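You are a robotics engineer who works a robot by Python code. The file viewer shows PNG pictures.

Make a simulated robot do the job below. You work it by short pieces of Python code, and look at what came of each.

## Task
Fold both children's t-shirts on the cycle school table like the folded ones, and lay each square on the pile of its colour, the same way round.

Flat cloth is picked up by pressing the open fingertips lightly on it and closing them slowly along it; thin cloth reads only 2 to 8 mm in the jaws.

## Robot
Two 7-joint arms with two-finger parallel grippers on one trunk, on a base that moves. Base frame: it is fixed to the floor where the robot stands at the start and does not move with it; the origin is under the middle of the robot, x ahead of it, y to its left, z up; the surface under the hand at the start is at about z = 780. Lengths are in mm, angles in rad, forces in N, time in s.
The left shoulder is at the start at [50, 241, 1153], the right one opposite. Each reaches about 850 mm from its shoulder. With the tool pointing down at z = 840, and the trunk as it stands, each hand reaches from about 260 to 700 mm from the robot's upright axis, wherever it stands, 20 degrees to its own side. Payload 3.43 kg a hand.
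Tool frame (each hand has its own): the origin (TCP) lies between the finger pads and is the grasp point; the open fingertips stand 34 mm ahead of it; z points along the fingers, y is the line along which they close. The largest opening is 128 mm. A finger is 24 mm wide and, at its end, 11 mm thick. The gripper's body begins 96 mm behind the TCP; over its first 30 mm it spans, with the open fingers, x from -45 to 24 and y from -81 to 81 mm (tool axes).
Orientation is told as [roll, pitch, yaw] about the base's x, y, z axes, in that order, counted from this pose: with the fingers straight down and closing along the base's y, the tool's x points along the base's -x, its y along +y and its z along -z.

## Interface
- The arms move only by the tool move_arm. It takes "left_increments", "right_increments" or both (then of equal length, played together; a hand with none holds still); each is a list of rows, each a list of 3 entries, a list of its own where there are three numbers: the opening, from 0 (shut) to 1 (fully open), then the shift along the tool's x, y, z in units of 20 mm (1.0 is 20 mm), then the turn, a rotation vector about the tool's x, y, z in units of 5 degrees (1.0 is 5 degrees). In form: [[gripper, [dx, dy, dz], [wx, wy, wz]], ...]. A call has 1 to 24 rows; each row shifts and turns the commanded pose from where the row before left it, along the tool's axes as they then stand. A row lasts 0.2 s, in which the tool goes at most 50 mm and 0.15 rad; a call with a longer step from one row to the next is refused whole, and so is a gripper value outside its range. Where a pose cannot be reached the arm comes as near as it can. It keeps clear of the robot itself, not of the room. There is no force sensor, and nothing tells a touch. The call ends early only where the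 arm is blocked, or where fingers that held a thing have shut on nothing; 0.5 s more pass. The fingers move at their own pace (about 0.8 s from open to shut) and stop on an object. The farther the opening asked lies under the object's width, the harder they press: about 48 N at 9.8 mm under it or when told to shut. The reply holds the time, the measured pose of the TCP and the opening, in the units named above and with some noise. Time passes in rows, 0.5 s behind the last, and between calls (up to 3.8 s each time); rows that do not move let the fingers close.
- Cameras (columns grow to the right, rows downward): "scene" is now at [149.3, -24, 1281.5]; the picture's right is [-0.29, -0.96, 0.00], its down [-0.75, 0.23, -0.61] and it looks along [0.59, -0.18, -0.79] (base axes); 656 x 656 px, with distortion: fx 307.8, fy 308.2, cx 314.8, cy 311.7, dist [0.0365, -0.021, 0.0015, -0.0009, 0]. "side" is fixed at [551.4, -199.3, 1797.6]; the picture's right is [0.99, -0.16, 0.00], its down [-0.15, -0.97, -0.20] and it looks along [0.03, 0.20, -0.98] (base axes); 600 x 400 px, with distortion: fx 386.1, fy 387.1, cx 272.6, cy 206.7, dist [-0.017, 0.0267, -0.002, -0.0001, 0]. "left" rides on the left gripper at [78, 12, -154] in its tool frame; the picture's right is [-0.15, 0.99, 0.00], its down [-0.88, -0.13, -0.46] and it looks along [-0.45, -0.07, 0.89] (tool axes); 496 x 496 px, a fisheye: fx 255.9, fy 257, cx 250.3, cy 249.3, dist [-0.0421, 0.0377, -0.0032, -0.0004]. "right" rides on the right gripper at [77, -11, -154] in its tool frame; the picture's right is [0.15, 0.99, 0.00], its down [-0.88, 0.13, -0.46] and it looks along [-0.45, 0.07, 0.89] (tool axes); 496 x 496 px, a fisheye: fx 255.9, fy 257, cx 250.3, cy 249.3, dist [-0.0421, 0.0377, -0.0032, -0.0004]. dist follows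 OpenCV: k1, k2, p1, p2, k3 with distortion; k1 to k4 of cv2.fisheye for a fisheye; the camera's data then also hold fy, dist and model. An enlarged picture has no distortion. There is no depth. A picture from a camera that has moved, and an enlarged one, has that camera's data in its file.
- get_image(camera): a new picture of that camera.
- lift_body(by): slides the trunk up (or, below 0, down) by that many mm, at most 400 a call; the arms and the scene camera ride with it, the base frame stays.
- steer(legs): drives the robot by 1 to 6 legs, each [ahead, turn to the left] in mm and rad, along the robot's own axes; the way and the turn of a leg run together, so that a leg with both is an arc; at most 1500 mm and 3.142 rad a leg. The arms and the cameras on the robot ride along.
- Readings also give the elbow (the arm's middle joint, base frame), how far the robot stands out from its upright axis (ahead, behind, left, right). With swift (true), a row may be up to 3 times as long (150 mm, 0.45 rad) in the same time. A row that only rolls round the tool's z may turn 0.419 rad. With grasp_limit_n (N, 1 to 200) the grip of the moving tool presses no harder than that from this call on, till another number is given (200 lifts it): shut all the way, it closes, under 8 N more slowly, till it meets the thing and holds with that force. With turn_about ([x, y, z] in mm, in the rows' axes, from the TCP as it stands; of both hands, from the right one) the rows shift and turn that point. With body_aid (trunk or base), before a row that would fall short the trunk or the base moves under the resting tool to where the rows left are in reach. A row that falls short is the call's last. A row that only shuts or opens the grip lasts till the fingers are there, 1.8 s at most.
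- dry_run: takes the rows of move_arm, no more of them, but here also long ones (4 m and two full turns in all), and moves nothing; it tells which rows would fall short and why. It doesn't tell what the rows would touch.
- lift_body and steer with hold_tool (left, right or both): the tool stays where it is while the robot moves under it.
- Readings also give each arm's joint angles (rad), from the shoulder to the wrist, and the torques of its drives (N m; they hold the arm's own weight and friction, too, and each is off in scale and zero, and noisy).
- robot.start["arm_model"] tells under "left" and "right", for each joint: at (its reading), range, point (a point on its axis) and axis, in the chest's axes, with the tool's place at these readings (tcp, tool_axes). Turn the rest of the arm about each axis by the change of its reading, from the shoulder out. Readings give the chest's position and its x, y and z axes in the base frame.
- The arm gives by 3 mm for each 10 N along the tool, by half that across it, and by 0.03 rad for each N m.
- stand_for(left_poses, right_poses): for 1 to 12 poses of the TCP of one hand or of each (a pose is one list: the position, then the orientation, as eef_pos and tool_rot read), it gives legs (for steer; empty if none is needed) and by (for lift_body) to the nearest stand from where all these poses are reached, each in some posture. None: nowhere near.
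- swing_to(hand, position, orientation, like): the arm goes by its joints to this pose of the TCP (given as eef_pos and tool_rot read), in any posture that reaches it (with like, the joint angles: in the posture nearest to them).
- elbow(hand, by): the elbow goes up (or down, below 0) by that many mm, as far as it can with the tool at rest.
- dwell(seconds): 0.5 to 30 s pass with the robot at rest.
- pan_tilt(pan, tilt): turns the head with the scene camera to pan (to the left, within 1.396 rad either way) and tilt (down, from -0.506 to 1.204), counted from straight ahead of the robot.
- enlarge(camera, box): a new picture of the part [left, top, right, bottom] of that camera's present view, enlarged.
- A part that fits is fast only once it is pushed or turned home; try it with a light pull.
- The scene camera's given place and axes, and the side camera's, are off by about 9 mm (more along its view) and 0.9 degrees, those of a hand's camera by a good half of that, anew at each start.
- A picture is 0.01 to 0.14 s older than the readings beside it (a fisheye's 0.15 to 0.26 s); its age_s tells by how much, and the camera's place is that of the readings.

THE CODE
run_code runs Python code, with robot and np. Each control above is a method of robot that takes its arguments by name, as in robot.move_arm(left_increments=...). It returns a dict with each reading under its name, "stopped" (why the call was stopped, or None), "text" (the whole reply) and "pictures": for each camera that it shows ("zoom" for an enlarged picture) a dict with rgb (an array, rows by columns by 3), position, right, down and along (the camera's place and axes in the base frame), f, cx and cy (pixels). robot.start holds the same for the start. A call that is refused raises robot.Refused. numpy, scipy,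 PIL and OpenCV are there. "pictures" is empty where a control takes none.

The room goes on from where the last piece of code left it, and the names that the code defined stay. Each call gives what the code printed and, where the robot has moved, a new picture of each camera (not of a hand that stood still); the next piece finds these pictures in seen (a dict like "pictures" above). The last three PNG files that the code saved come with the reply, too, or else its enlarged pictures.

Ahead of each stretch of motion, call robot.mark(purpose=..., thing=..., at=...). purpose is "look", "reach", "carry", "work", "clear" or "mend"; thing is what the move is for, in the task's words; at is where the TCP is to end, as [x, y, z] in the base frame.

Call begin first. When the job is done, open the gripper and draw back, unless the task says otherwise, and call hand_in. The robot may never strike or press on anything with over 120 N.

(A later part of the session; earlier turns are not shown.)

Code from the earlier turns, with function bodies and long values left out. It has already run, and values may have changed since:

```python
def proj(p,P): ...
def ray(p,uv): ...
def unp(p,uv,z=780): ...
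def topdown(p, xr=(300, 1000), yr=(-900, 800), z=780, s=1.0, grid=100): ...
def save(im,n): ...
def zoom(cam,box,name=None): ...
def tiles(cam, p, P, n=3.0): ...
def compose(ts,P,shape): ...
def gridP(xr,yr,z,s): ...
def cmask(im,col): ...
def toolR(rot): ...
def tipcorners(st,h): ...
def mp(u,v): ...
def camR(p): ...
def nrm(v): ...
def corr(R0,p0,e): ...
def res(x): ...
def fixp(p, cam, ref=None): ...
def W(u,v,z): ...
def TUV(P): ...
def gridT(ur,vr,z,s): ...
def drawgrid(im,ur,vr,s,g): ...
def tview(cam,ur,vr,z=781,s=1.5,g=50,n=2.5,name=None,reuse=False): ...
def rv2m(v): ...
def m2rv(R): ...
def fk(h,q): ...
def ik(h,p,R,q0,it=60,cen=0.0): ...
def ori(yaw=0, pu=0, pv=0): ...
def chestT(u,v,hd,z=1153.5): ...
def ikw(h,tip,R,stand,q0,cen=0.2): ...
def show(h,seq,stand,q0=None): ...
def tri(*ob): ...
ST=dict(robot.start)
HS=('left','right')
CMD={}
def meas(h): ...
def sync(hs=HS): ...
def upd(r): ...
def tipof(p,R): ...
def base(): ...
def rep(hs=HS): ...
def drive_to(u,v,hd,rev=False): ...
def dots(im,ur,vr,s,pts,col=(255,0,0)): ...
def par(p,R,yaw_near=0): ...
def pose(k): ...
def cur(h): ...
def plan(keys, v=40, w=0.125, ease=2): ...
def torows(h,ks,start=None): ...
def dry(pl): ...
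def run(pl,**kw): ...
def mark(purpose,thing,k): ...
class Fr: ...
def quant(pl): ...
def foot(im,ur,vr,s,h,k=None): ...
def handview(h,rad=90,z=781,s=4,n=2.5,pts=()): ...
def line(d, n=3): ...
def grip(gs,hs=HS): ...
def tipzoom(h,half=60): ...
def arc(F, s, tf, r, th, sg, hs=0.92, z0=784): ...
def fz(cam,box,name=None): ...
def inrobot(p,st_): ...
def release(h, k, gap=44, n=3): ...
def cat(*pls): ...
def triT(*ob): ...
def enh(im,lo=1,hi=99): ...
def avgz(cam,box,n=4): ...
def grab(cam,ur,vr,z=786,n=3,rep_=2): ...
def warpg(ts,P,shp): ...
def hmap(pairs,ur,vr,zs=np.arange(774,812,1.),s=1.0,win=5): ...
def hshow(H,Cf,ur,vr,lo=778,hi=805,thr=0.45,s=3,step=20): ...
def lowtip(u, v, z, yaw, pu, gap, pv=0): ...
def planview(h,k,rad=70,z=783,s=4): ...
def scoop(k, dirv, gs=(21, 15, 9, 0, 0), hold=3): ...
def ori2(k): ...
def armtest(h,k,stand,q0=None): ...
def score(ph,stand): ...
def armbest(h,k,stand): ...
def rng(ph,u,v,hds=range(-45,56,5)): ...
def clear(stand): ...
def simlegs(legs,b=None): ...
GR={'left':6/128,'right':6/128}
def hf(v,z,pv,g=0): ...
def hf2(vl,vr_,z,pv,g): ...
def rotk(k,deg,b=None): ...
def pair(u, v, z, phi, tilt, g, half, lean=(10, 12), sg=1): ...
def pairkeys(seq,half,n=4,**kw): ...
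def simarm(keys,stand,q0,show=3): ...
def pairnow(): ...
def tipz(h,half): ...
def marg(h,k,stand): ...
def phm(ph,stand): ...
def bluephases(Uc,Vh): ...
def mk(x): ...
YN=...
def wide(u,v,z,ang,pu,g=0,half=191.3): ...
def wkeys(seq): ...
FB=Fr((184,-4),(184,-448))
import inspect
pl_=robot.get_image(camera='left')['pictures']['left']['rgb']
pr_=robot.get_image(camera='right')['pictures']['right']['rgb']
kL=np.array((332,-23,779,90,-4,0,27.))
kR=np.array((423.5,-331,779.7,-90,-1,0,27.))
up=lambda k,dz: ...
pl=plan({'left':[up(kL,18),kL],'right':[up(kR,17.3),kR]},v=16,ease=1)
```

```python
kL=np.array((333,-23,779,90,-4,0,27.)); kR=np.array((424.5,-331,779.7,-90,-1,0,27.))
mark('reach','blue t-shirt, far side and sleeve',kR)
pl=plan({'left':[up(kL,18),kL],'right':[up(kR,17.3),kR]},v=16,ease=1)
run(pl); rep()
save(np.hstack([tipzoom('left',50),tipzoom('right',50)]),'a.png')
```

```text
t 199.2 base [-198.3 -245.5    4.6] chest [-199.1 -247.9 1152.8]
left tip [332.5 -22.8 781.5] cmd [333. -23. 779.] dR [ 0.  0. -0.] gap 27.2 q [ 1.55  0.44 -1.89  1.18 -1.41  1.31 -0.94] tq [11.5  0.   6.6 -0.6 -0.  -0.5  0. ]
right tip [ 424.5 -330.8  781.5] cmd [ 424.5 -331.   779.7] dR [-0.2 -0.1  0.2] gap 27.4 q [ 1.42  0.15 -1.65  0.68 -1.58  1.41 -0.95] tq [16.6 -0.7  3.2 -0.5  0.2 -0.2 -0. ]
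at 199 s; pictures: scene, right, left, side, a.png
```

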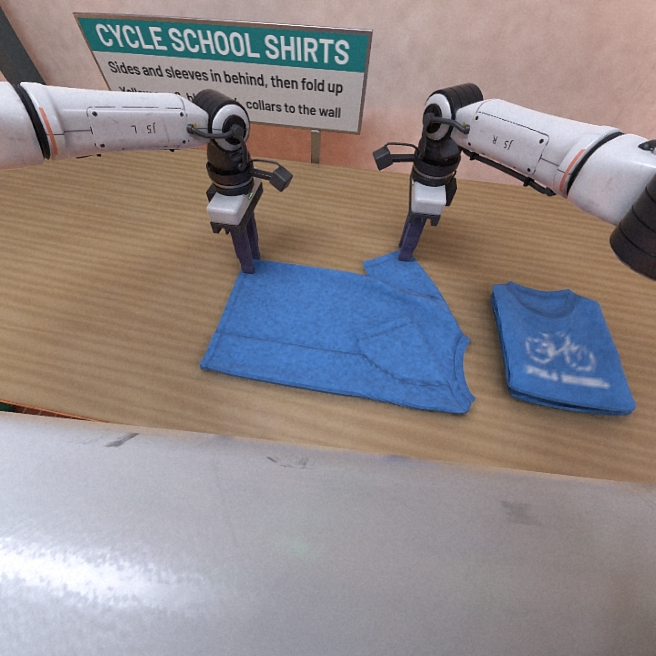

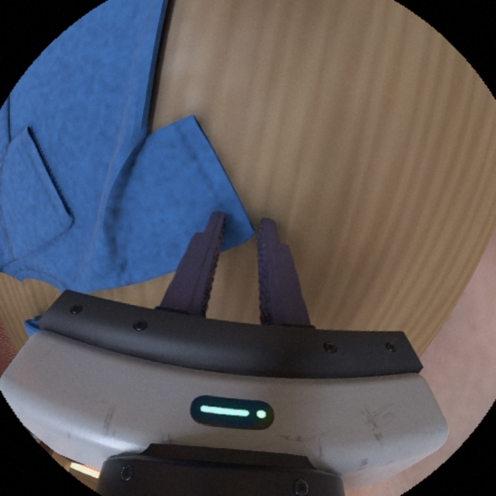

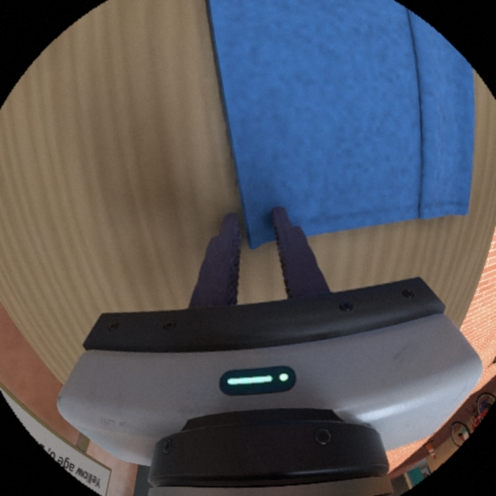

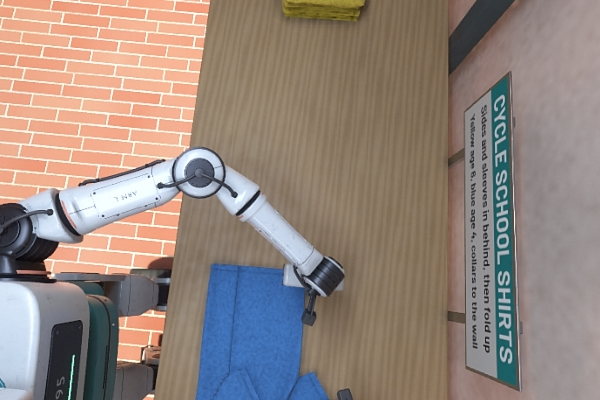

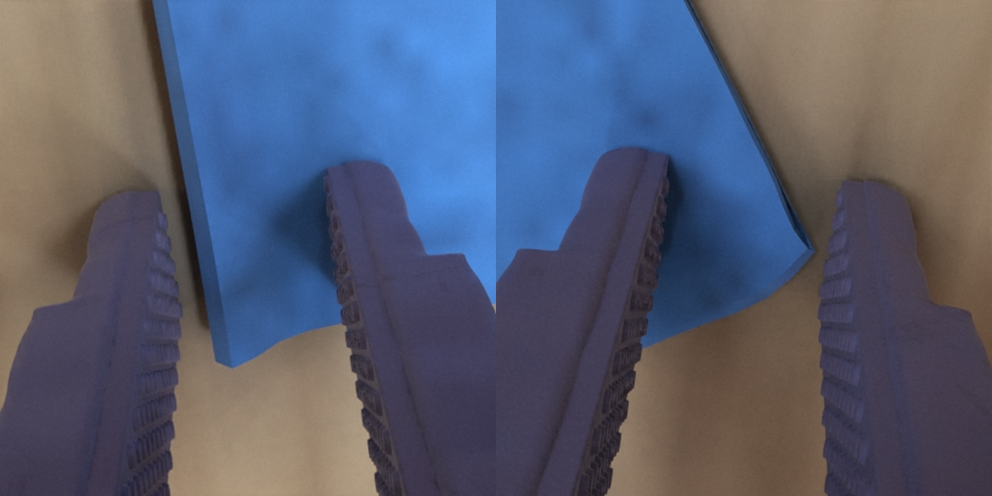

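```python
mark('reach','blue t-shirt, far side and sleeve',kR)
pl={h:scoop(cur(h),FB.n,gs=(22,17,12,6,0,0)) for h in HS}
r=run(pl); rep()
save(np.hstack([tipzoom('left',50),tipzoom('right',50)]),'a.png')
```

```text
t 200.7 base [-198.3 -245.5    4.6] chest [-199.  -248.  1153.6]
left tip [321.9 -23.9 781.9] cmd [321. -23. 779.] dR [-0.  -0.3 -0.1] gap 2.5 q [ 1.57  0.46 -1.93  1.25 -1.41  1.29 -0.9 ] tq [ 9.6  0.5  5.6 -0.4  0.3  0.2  0. ]
right tip [ 413.1 -330.6  781.7] cmd [ 412.5 -331.   779.7] dR [ 0.1 -0.2 -0.1] gap 1.9 q [ 1.42  0.21 -1.65  0.81 -1.59  1.4  -0.88] tq [15.2 -0.   2.6 -0.3  0.3  0.2 -0. ]
at 201 s; pictures: scene, right, left, side, a.png
```

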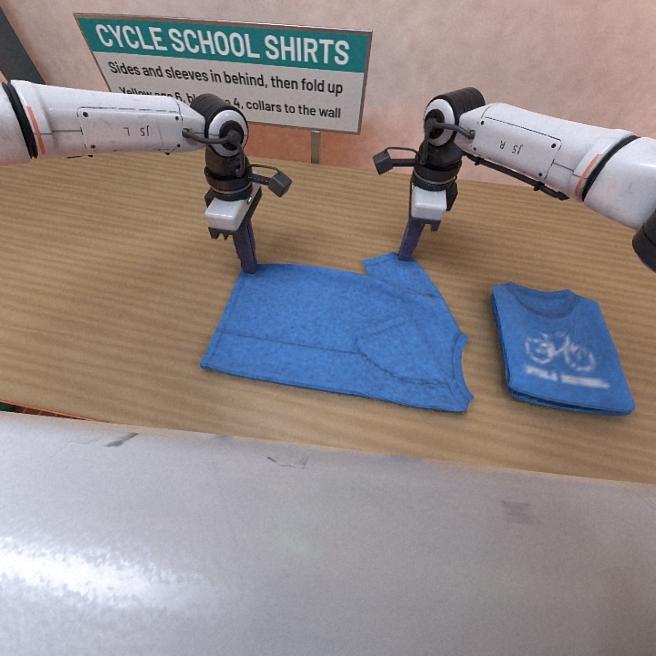

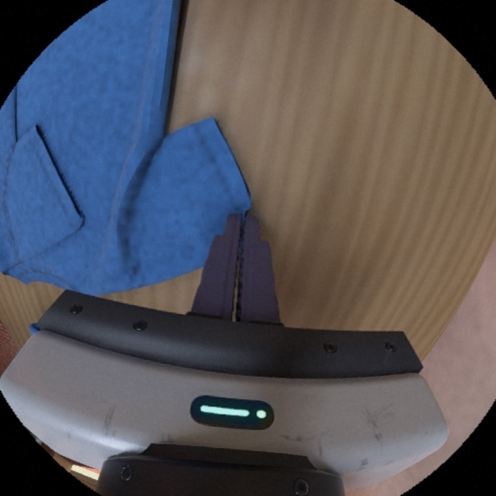

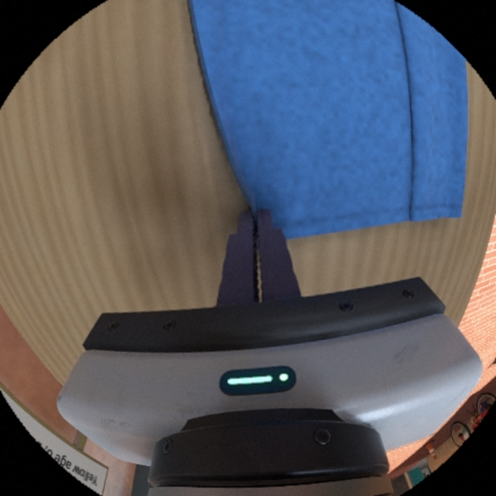

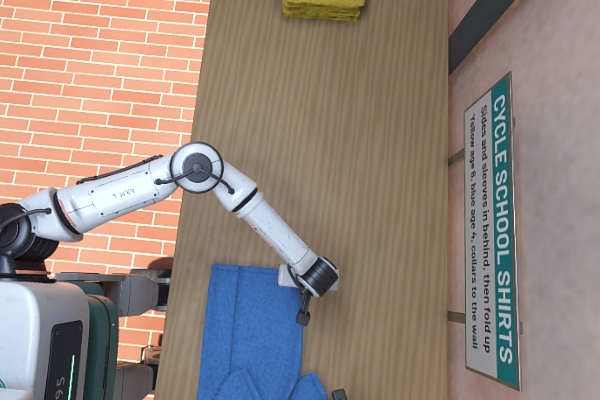

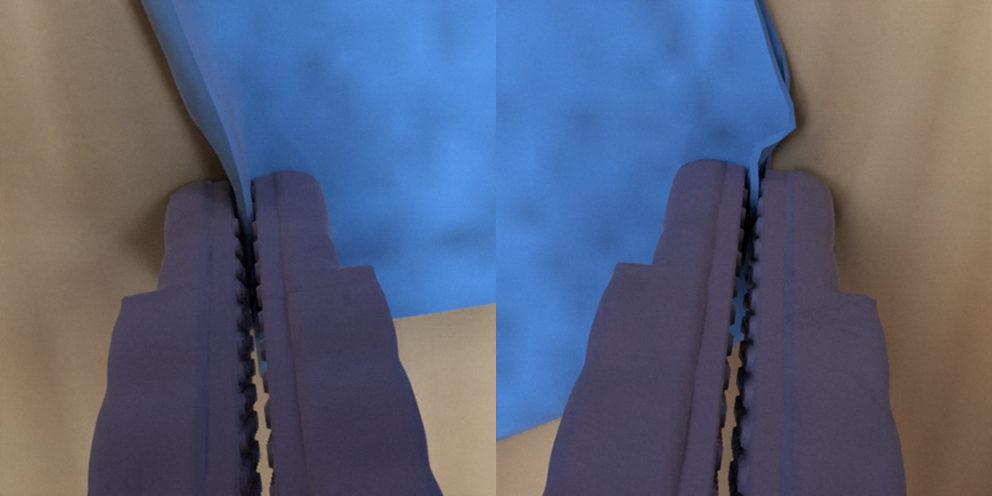

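```python
keys={'left':[(318,-23,792,90,2,0,0),(304,-23,812,90,10,0,0),(278,-23,823,90,20,0,0),(258,-23,814,90,28,0,0),(247,-23,798,90,32,0,0)],
      'right':[(404,-331,815,-90,2,0,0),(368,-331,868,-90,6,-1,0),(278,-331,899,-90,12,-4,0),(198,-331,864,-90,15,-7,0),(158,-331,804,-90,15,-8,0)]}
pl=plan(keys,v=26,ease=2); t=dry(pl)
if 'every row' in t:
    mark('work','blue t-shirt, far side and sleeve',keys['right'][-1])
    run(pl); rep()
    tview('side',(60,400),(-500,50),z=786,s=1.8,name='a.png'); tview('scene',(60,400),(-500,50),z=786,s=1.8,name='b.png')
```

```text
DRY 17 rows: every row is in reach
t 204.4 base [-198.3 -245.5    4.6] chest [-198.4 -247.9 1153.3]
left tip [246.4 -23.1 798.3] cmd [247. -23. 798.] dR [0.1 0.1 0.1] gap 2.5 q [ 1.61  0.87 -2.1   2.25 -2.5   1.12  0.04] tq [ 8.7 -0.4  7.4  1.5 -0.5 -0.2  0. ]
right tip [ 157.7 -330.8  804.4] cmd [ 158. -331.  804.] dR [0.4 0.2 0.2] gap 1.9 q [ 1.51  0.45 -1.86  2.24 -2.01  1.57  0.35] tq [11.2 -0.6  4.6  1.1 -0.2  0.2  0. ]
at 205 s; pictures: scene, right, left, side, a.png, b.png
```

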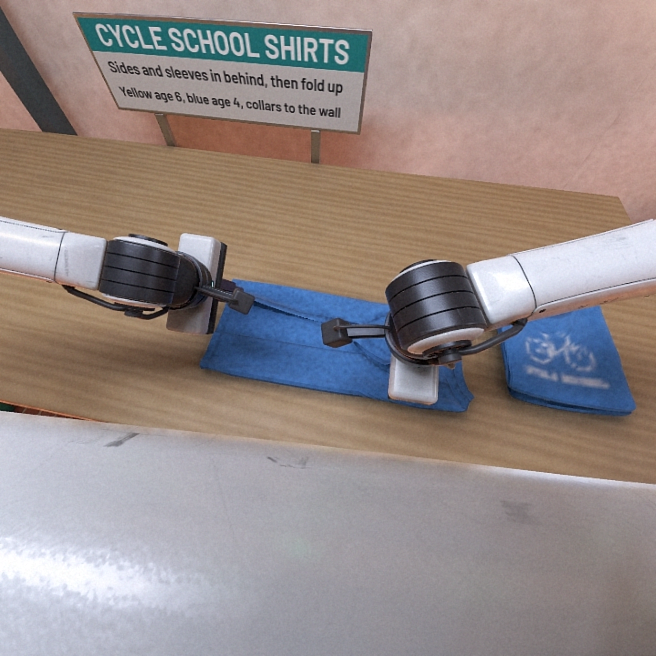

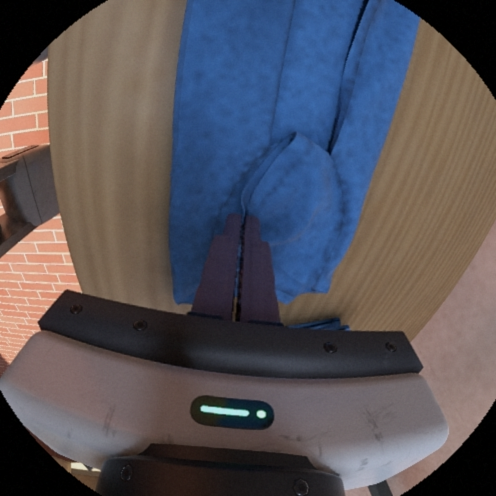

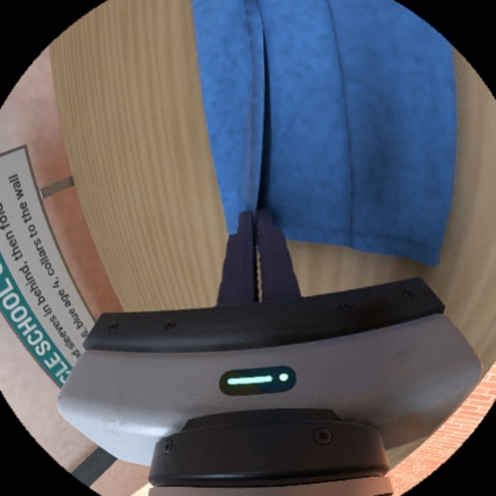

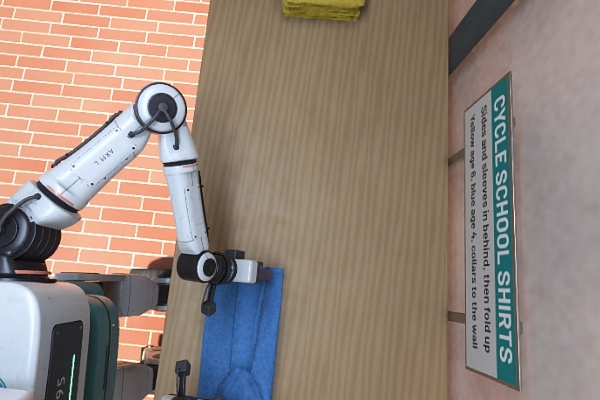

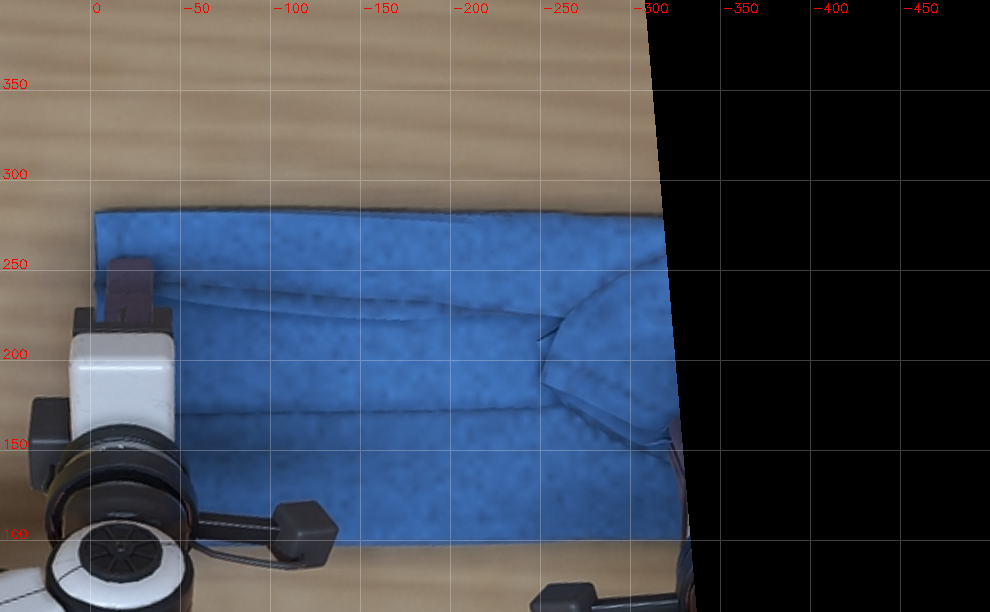

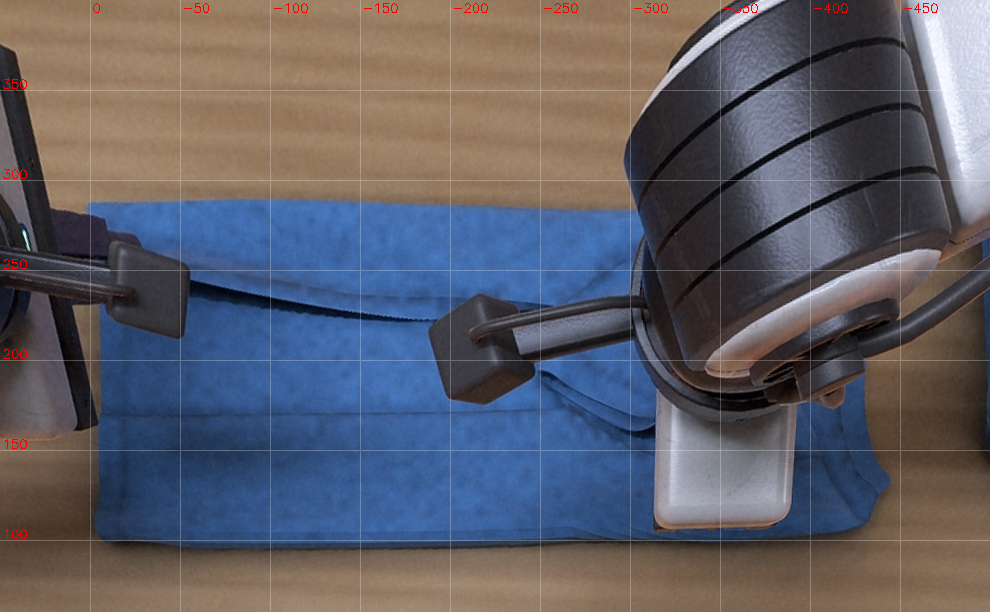

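```python
rep()
tview('right',(60,340),(-480,-100),z=786,s=2.5,g=20,name='a.png')
tview('left',(60,340),(-300,30),z=786,s=2.5,g=20,name='b.png')
```

```text
t 204.4 base [-198.3 -245.5    4.6] chest [-198.4 -247.9 1153.3]
left tip [246.4 -23.1 798.3] cmd [247. -23. 798.] dR [0.1 0.1 0.1] gap 2.5 q [ 1.61  0.87 -2.1   2.25 -2.5   1.12  0.04] tq [ 8.7 -0.4  7.4  1.5 -0.5 -0.2  0. ]
right tip [ 157.7 -330.8  804.4] cmd [ 158. -331.  804.] dR [0.4 0.2 0.2] gap 1.9 q [ 1.51  0.45 -1.86  2.24 -2.01  1.57  0.35] tq [11.2 -0.6  4.6  1.1 -0.2  0.2  0. ]
at 205 s; pictures: a.png, b.png
```

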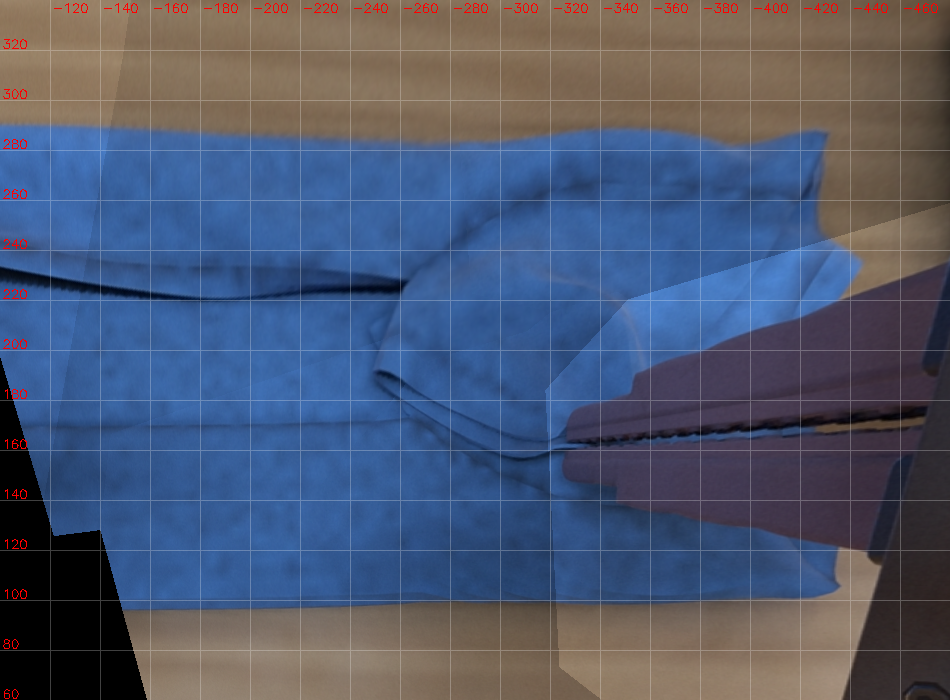

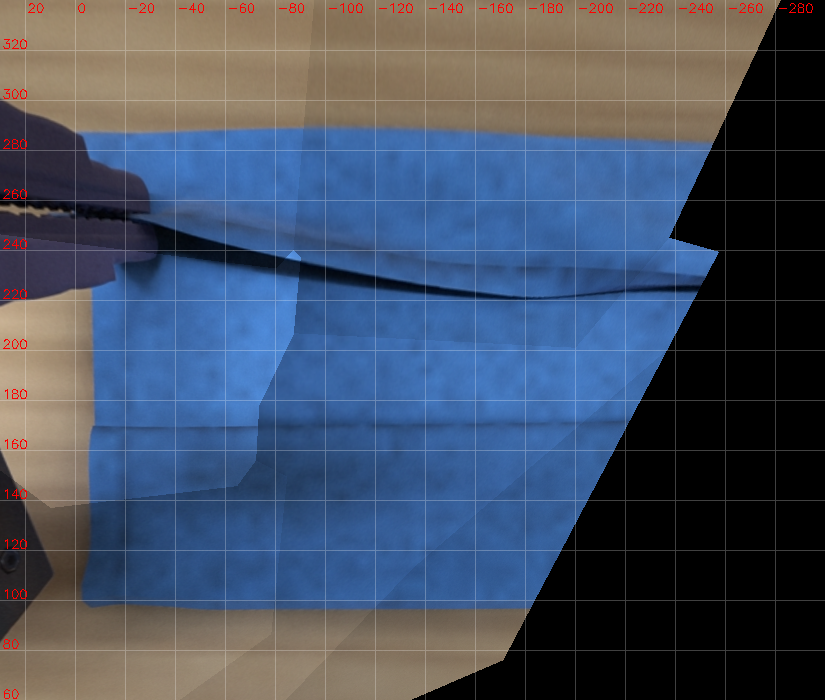

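```python
d={'left':(232,-23,796,90,32,0,0),'right':(145,-331,801.5,-90,14,-8,0)}
pl=line(d,n=3); t=dry(pl)
if 'every row' in t:
    mark('work','blue t-shirt, far side and sleeve',d['right'])
    run(pl); rep()
    tview('side',(60,340),(-340,30),z=786,s=2.5,g=20,name='a.png'); tview('right',(60,340),(-480,-100),z=786,s=2.5,g=20,name='b.png')
    save(np.hstack([tipzoom('left',70),tipzoom('right',70)]),'c.png')
```

```text
DRY 3 rows: every row is in reach
t 205.5 base [-198.3 -245.5    4.6] chest [-198.4 -247.9 1153.3]
left tip [231.3 -22.9 796.7] cmd [232. -23. 796.] dR [0.2 0.1 0.1] gap 2.5 q [ 1.59  0.89 -2.11  2.3  -2.53  1.15  0.07] tq [ 7.5 -0.1  7.2  1.5 -0.7 -0.1  0.1]
right tip [ 144.6 -331.2  801.5] cmd [ 145.  -331.   801.5] dR [-0.2  0.1 -0.2] gap 1.9 q [ 1.5   0.43 -1.86  2.26 -2.    1.59  0.39] tq [11.4 -0.2  5.1 -0.1 -0.1  0.4 -0. ]
at 206 s; pictures: scene, right, left, side, a.png, b.png, c.png
```

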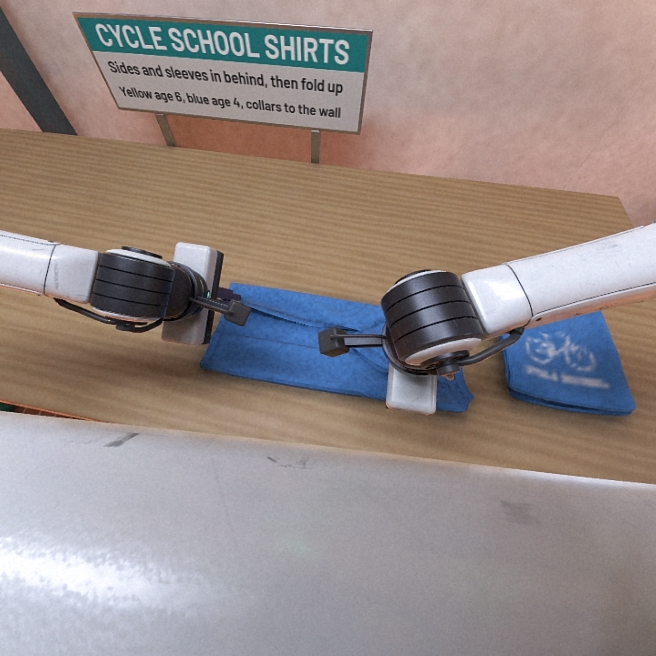

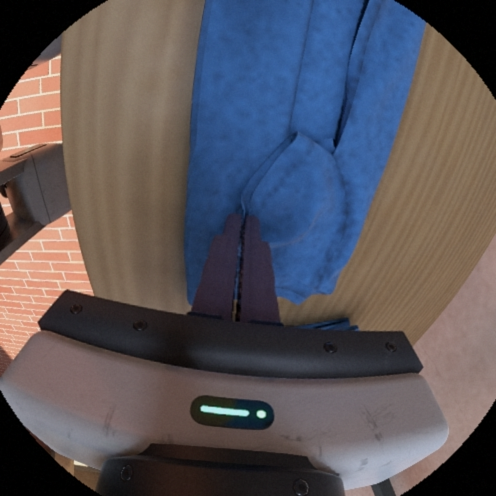

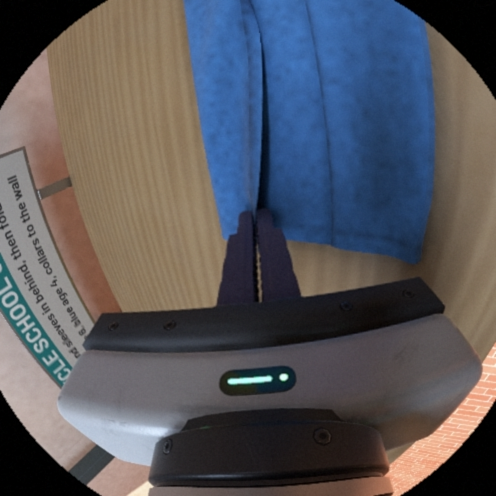

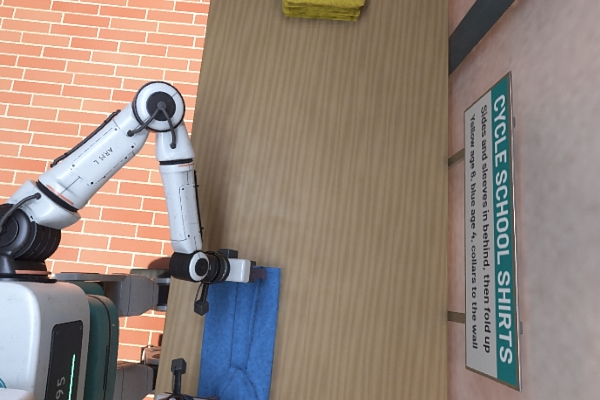

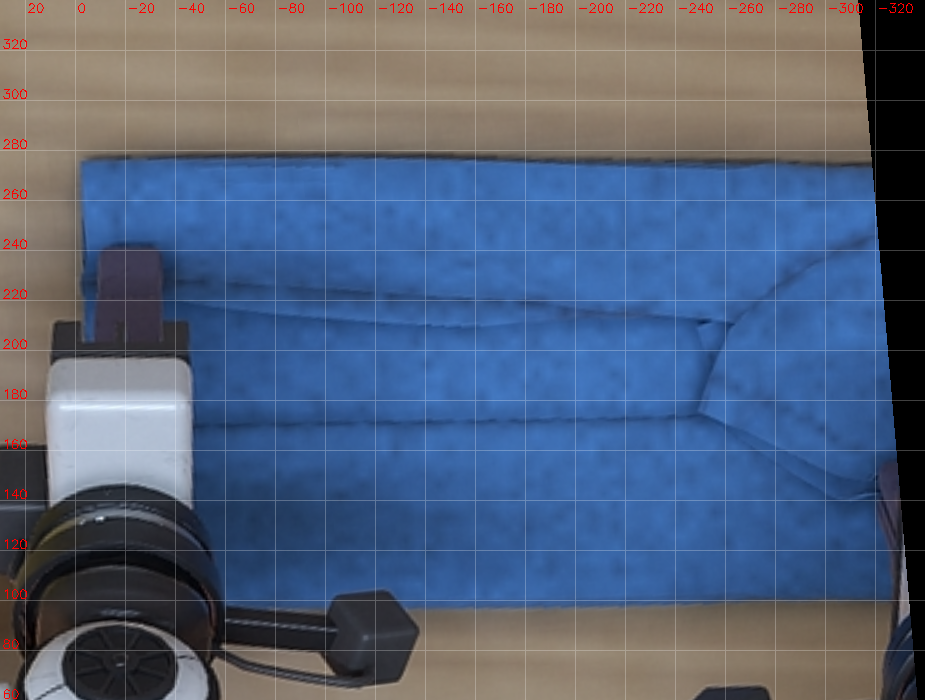

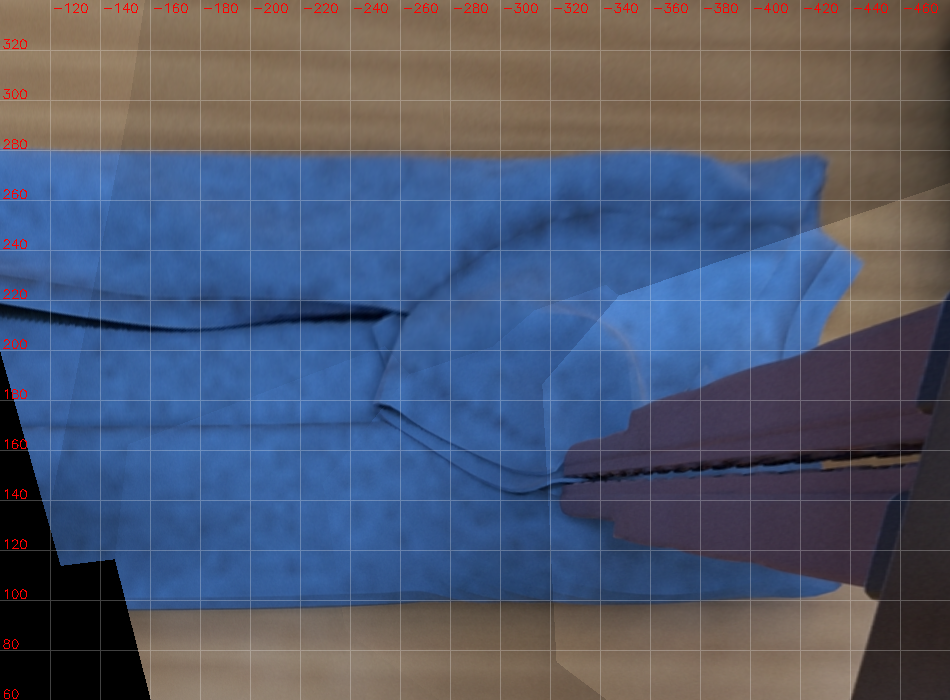

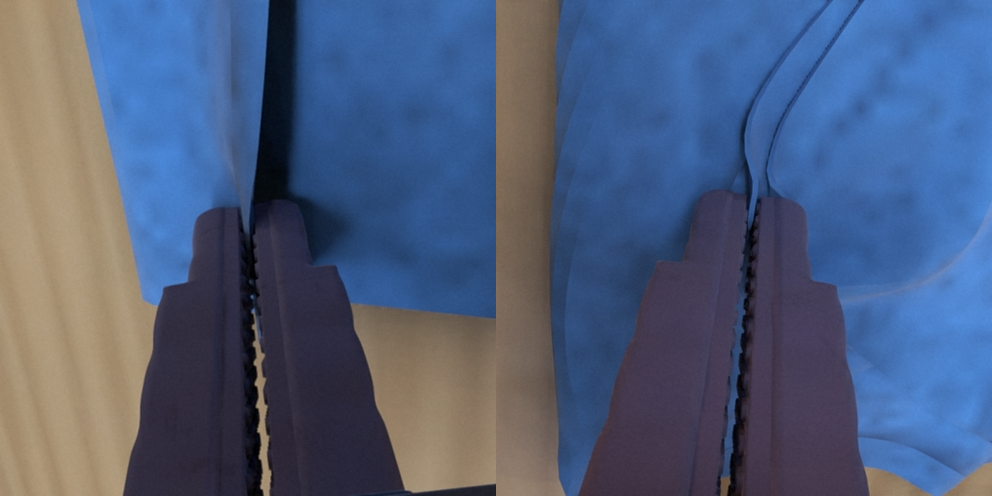

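```python
Uc=187; Vh=-4
mk_=lambda p:{h:p[h][:6] for h in HS}
P={'H1':mk_(pair(Uc,Vh-13,780,0,6,0,64,lean=(2,4),sg=-1)),
   'H0':mk_(pair(Uc,Vh-13,825,0,6,0,64,lean=(2,4),sg=-1)),
   'H2':mk_(pair(Uc,Vh-240,945,0,-5,0,64,lean=(2,4),sg=-1)),
   'H3':mk_(pair(Uc,Vh-405,808,0,-20,0,64,lean=(2,4),sg=-1)),
   'C1':mk_(pair(Uc,Vh-240,786,0,8,0,64,lean=(9,11),sg=-1))}
print({k:{h:v[h].round(1) for h in HS} for k,v in P.items()})
ch=TUV(ST['chest position'])
for hd in(-28,-22,-15,-5,5,15,20,24,28):
    st=(ch[0],ch[1],hd)
    print(hd,'clear %.0f'%clear(st),{k:[round(float(marg(h,v[h],st)),2) for h in HS] for k,v in P.items()})
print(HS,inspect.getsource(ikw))
```

```text
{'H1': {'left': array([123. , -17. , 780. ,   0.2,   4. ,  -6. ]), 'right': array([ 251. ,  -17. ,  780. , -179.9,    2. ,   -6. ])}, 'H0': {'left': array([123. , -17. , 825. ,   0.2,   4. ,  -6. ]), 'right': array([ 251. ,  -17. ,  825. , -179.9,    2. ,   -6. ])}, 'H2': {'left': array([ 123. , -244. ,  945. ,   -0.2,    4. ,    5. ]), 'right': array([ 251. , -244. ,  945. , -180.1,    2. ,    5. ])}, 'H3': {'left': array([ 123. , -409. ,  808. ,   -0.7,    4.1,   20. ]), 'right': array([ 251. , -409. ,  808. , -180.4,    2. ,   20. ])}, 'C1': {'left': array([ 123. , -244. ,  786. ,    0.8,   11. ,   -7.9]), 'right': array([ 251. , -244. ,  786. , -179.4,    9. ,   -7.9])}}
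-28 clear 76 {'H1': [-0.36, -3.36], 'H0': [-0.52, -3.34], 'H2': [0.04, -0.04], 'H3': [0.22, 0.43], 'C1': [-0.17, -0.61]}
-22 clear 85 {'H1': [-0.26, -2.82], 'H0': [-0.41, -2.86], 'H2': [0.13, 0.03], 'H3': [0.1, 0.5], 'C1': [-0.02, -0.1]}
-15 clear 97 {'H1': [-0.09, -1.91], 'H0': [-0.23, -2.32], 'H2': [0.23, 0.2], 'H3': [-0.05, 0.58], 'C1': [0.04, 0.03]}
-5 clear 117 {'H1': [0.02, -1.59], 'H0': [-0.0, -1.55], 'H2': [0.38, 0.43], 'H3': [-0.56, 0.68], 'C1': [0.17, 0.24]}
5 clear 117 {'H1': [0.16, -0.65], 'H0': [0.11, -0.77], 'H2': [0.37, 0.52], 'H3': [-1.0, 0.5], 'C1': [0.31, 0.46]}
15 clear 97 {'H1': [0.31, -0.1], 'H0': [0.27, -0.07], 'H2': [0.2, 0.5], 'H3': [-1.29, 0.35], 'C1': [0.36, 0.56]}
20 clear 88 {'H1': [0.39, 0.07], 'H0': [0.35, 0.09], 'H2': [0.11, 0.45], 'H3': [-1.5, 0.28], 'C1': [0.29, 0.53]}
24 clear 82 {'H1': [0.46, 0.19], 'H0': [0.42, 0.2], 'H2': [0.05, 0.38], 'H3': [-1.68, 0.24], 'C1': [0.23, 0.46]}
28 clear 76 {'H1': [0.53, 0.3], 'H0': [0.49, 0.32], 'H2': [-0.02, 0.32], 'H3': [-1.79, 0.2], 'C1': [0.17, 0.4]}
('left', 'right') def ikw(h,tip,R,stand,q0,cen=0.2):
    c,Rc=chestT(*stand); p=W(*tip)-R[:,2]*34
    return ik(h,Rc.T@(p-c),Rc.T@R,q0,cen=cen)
at 206 s; pictures: none, as the robot has not moved
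```

```python
dturn=24.5-base()[2]
H0=pair(Uc,Vh-11,828,0,6,31,64,lean=(2,4),sg=-1)
pre={h:rotk(H0[h],-dturn) for h in HS}; print({h:pre[h].round(1) for h in HS})
relL=release('left',cur('left'),gap=24,n=3); relL=np.vstack([relL,relL[-1]])
k=cur('right'); relR=np.array([k+[-3,0,0,0,0,0,8],k+[-7,0,1,0,0,0,16],k+[-11,0,2,0,0,0,24],k+[-12,0,4,0,0,0,24]])
print(relL.round(1),relR.round(1))
_C,_G=dict(CMD),dict(GR)
CMD['left']=pose(relL[-1]);CMD['right']=pose(relR[-1]);GR['left']=GR['right']=24/128
keys={'left':[(228,-23,828,90,30,0,24),(212,-35,850,72,20,-1,31),(190,-90,850,20,8,-4,31),pre['left']],
      'right':[(133,-331,832,-90,13,-8,24),(160,-331,855,-108,10,-7,31),(268,-275,852,-160,4,-6,31),pre['right']]}
p2=quant(plan(keys,v=40,w=0.13,ease=2))
CMD.update(_C);GR.update(_G)
pl=cat({'left':relL,'right':relR},p2); print(len(pl['left'])); t=dry(pl)
def handpts(k):
    p,R=pose(k); loc=[(x,y,z) for x in(-45,24) for y in(-81,-40,0,40,81) for z in(-96,-126)]+[(78+a,b,-154+c) for a in(-25,25) for b in(-35,35) for c in(-25,25)]+[(45*np.cos(a),45*np.sin(a),z) for a in np.arange(0,6.2,0.8) for z in(-160,-220,-280)]
    return p+np.array(loc)@R.T
print([int(np.linalg.norm(handpts(a)[:,None]-handpts(b)[None],axis=2).min()) for a,b in zip(pl['left'],pl['right'])])
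```

```text
{'left': array([ 183. , -138.2,  828. ,  -19.7,    1.7,   -7. ,   31. ]), 'right': array([ 303.4, -181.7,  828. , -199.8,   -0.2,   -6.3,   31. ])}
[[235.4 -23.  798.1  90.   32.   -0.    8. ]
 [238.8 -23.  800.2  90.   32.   -0.   16. ]
 [242.2 -23.  802.4  90.   32.   -0.   24. ]
 [242.2 -23.  802.4  90.   32.   -0.   24. ]] [[ 142.  -331.   801.5  -90.    14.    -8.     8. ]
 [ 138.  -331.   802.5  -90.    14.    -8.    16. ]
 [ 134.  -331.   803.5  -90.    14.    -8.    24. ]
 [ 133.  -331.   805.5  -90.    14.    -8.    24. ]]
22
DRY 22 rows: every row is in reach
[77, 80, 83, 84, 81, 77, 73, 69, 55, 64, 87, 78, 74, 51, 53, 32, 20, 20, 37, 45, 47, 42]
at 206 s; pictures: scene, side
```

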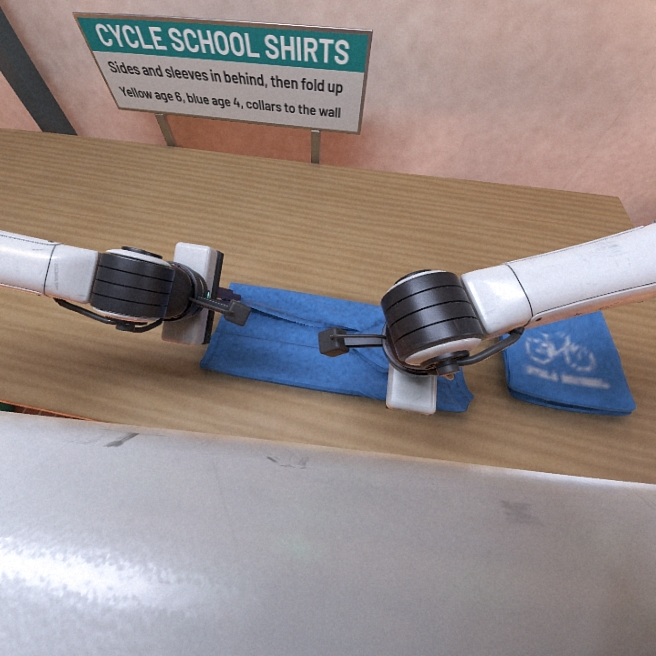

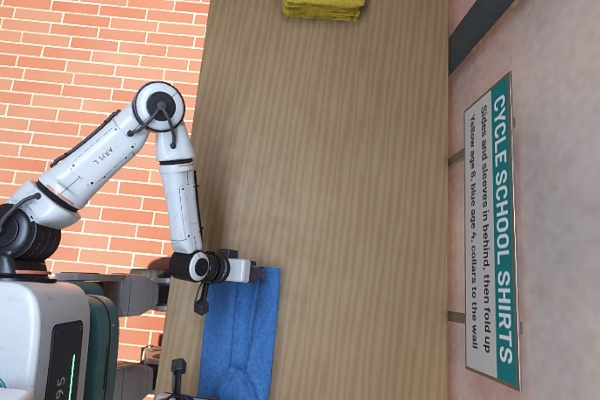

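```python
_C,_G=dict(CMD),dict(GR)
CMD['left']=pose(relL[-1]);CMD['right']=pose(relR[-1]);GR['left']=GR['right']=24/128
keys={'left':[(228,-23,828,90,30,0,24),(212,-30,850,72,20,-1,31),(185,-80,850,15,8,-4,31),pre['left']],
      'right':[(133,-331,832,-90,13,-8,24),(160,-331,855,-108,10,-7,31),(290,-285,852,-168,3,-6,31),pre['right']]}
p2=quant(plan(keys,v=40,w=0.13,ease=2))
CMD.update(_C);GR.update(_G)
pl=cat({'left':relL,'right':relR},p2); t=dry(pl)
cl=[int(np.linalg.norm(handpts(a)[:,None]-handpts(b)[None],axis=2).min()) for a,b in zip(pl['left'],pl['right'])]; print(cl)
print(pl['left'][:10].round(0)); print(pl['right'][:10].round(0))
if 'every row' in t and min(cl)>30:
    mark('clear','blue t-shirt, far side and sleeve',pl['right'][7])
    run({h:pl[h][:8] for h in HS}); rep(); rest={h:pl[h][8:] for h in HS}
    tview('side',(60,340),(-340,30),z=786,s=2.5,g=20,name='a.png')
```

```text
DRY 23 rows: every row is in reach
[77, 80, 83, 84, 81, 77, 74, 75, 61, 70, 97, 99, 105, 87, 88, 77, 66, 33, 33, 51, 52, 49, 42]
[[235. -23. 798.  90.  32.  -0.   8.]
 [239. -23. 800.  90.  32.  -0.  16.]
 [242. -23. 802.  90.  32.  -0.  24.]
 [242. -23. 802.  90.  32.  -0.  24.]
 [236. -23. 814.  90.  31.  -0.  24.]
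 [224. -23. 834.  89.  29.  -0.  24.]
 [218. -25. 844.  83.  25.  -0.  31.]
 [215. -28. 849.  77.  22.  -1.  31.]
 [211. -31. 850.  70.  19.  -1.  31.]
 [206. -35. 850.  63.  17.  -1.  31.]]
[[ 142. -331.  802.  -90.   14.   -8.    8.]
 [ 138. -331.  802.  -90.   14.   -8.   16.]
 [ 134. -331.  804.  -90.   14.   -8.   24.]
 [ 133. -331.  806.  -90.   14.   -8.   24.]
 [ 133. -331.  817.  -90.   14.   -8.   24.]
 [ 134. -331.  838.  -91.   12.   -8.   24.]
 [ 143. -331.  849.  -97.   11.   -8.   31.]
 [ 153. -331.  854. -103.   11.   -7.   31.]
 [ 164. -331.  855. -110.   10.   -7.   31.]
 [ 179. -329.  855. -117.    9.   -7.   31.]]
t 207.7 base [-198.3 -245.5    4.6] chest [-198.4 -247.9 1152.4]
left tip [213.3 -27.9 849.9] cmd [214.5 -27.9 848.9] dR [-0.   0.   0.1] gap 31.4 q [ 1.83  0.9  -2.06  2.3  -2.03  1.16 -0.37] tq [ 8.  -1.3  8.1 -0.2 -0.5 -0.2  0.1]
right tip [ 152.9 -331.1  854.1] cmd [ 152.5 -331.   853.8] dR [0.1 0.2 0. ] gap 31.4 q [ 1.58  0.5  -1.71  2.25 -1.79  1.62  0.5 ] tq [11.1 -0.3  4.   0.1 -0.2  0.2 -0. ]
at 208 s; pictures: scene, right, left, side, a.png
```

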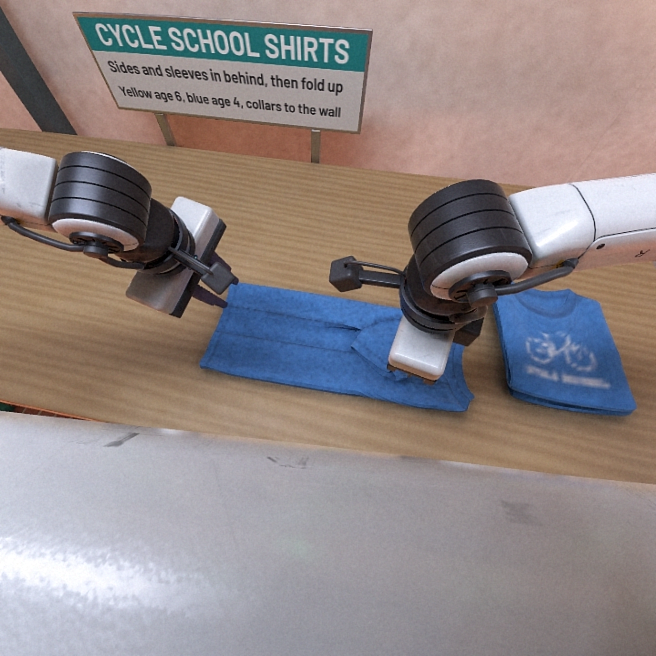

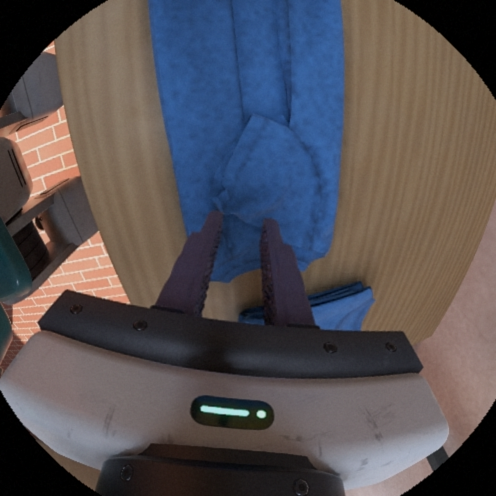

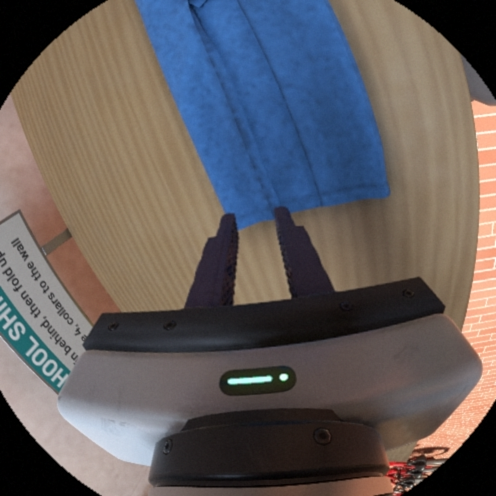

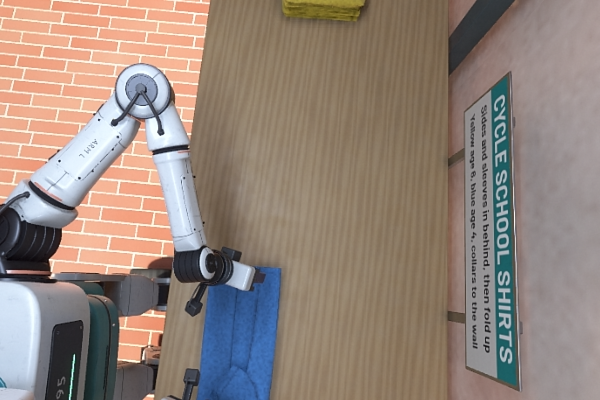

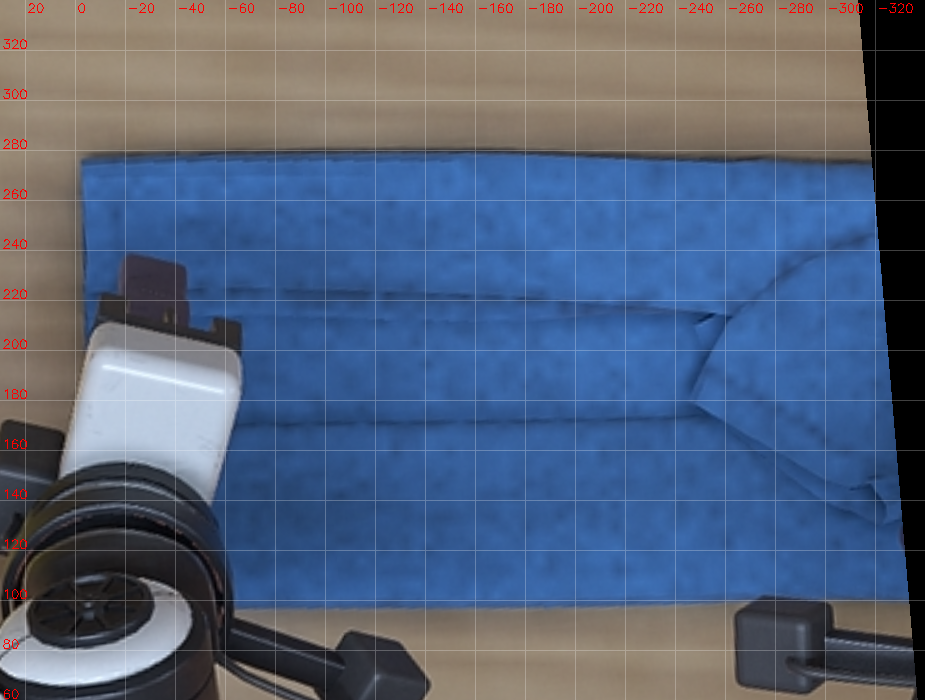

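```python
tview('right',(60,340),(-480,-200),z=788,s=3,g=20,name='a.png')
save(tipzoom('right',70),'b.png')
```

```text
at 208 s; pictures: a.png, b.png
```

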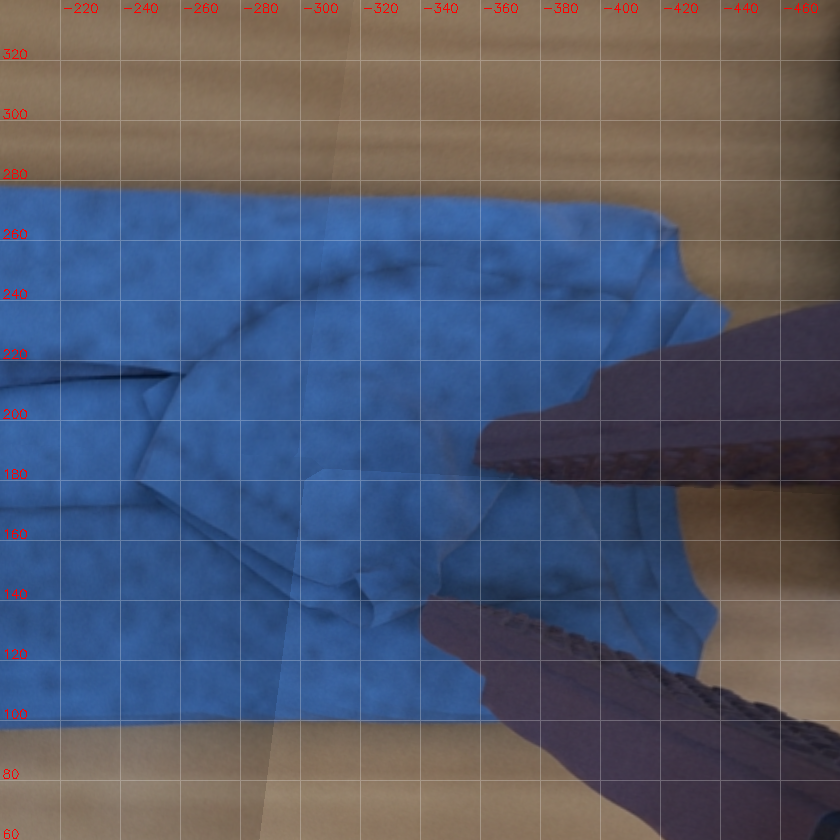

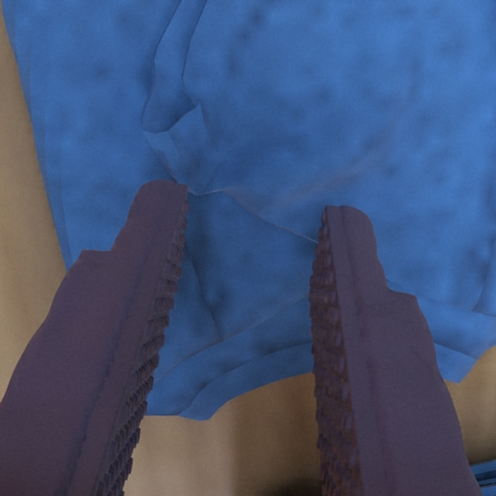

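```python
mark('reach','blue t-shirt, hem',H0['right'])
r=run(rest); YN.update(left=0,right=-180)
if not r.get('stopped'):
    upd(robot.steer(legs=[[0,float(np.radians(dturn))]])); sync(); rep()
    print({h:cur(h).round(1) for h in HS})
    save(np.hstack([handview('left',70,z=786),handview('right',70,z=786)]),'a.png')
    tview('scene',(60,340),(-480,40),z=786,s=2,g=20,name='b.png')
```

```text
t 212.9 base [-197.8 -246.8   24.1] chest [-198.5 -247.7 1152.1]
left tip [123.3 -16.7 828.6] cmd [123.3 -16.7 828.6] dR [0. 0. 0.] gap 31.4 q [ 1.8   0.54 -2.02  2.01 -1.52  1.07 -2.15] tq [ 9.8 -0.2  8.4 -0.6  0.  -0.3  0.1]
right tip [251.7 -16.7 827.9] cmd [251.7 -16.7 827.9] dR [0. 0. 0.] gap 31.4 q [ 1.46 -0.06 -1.59  1.04 -1.7   1.61  1.53] tq [15.5  0.   4.7  0.   0.   0.2 -0.1]
{'left': array([123.3, -16.7, 828.6,   0.1,   3.8,  -5.9,  31. ]), 'right': array([ 251.7,  -16.7,  827.9, -180.1,    1.9,   -6.1,   31. ])}
at 213 s; pictures: scene, right, left, side, a.png, b.png
```

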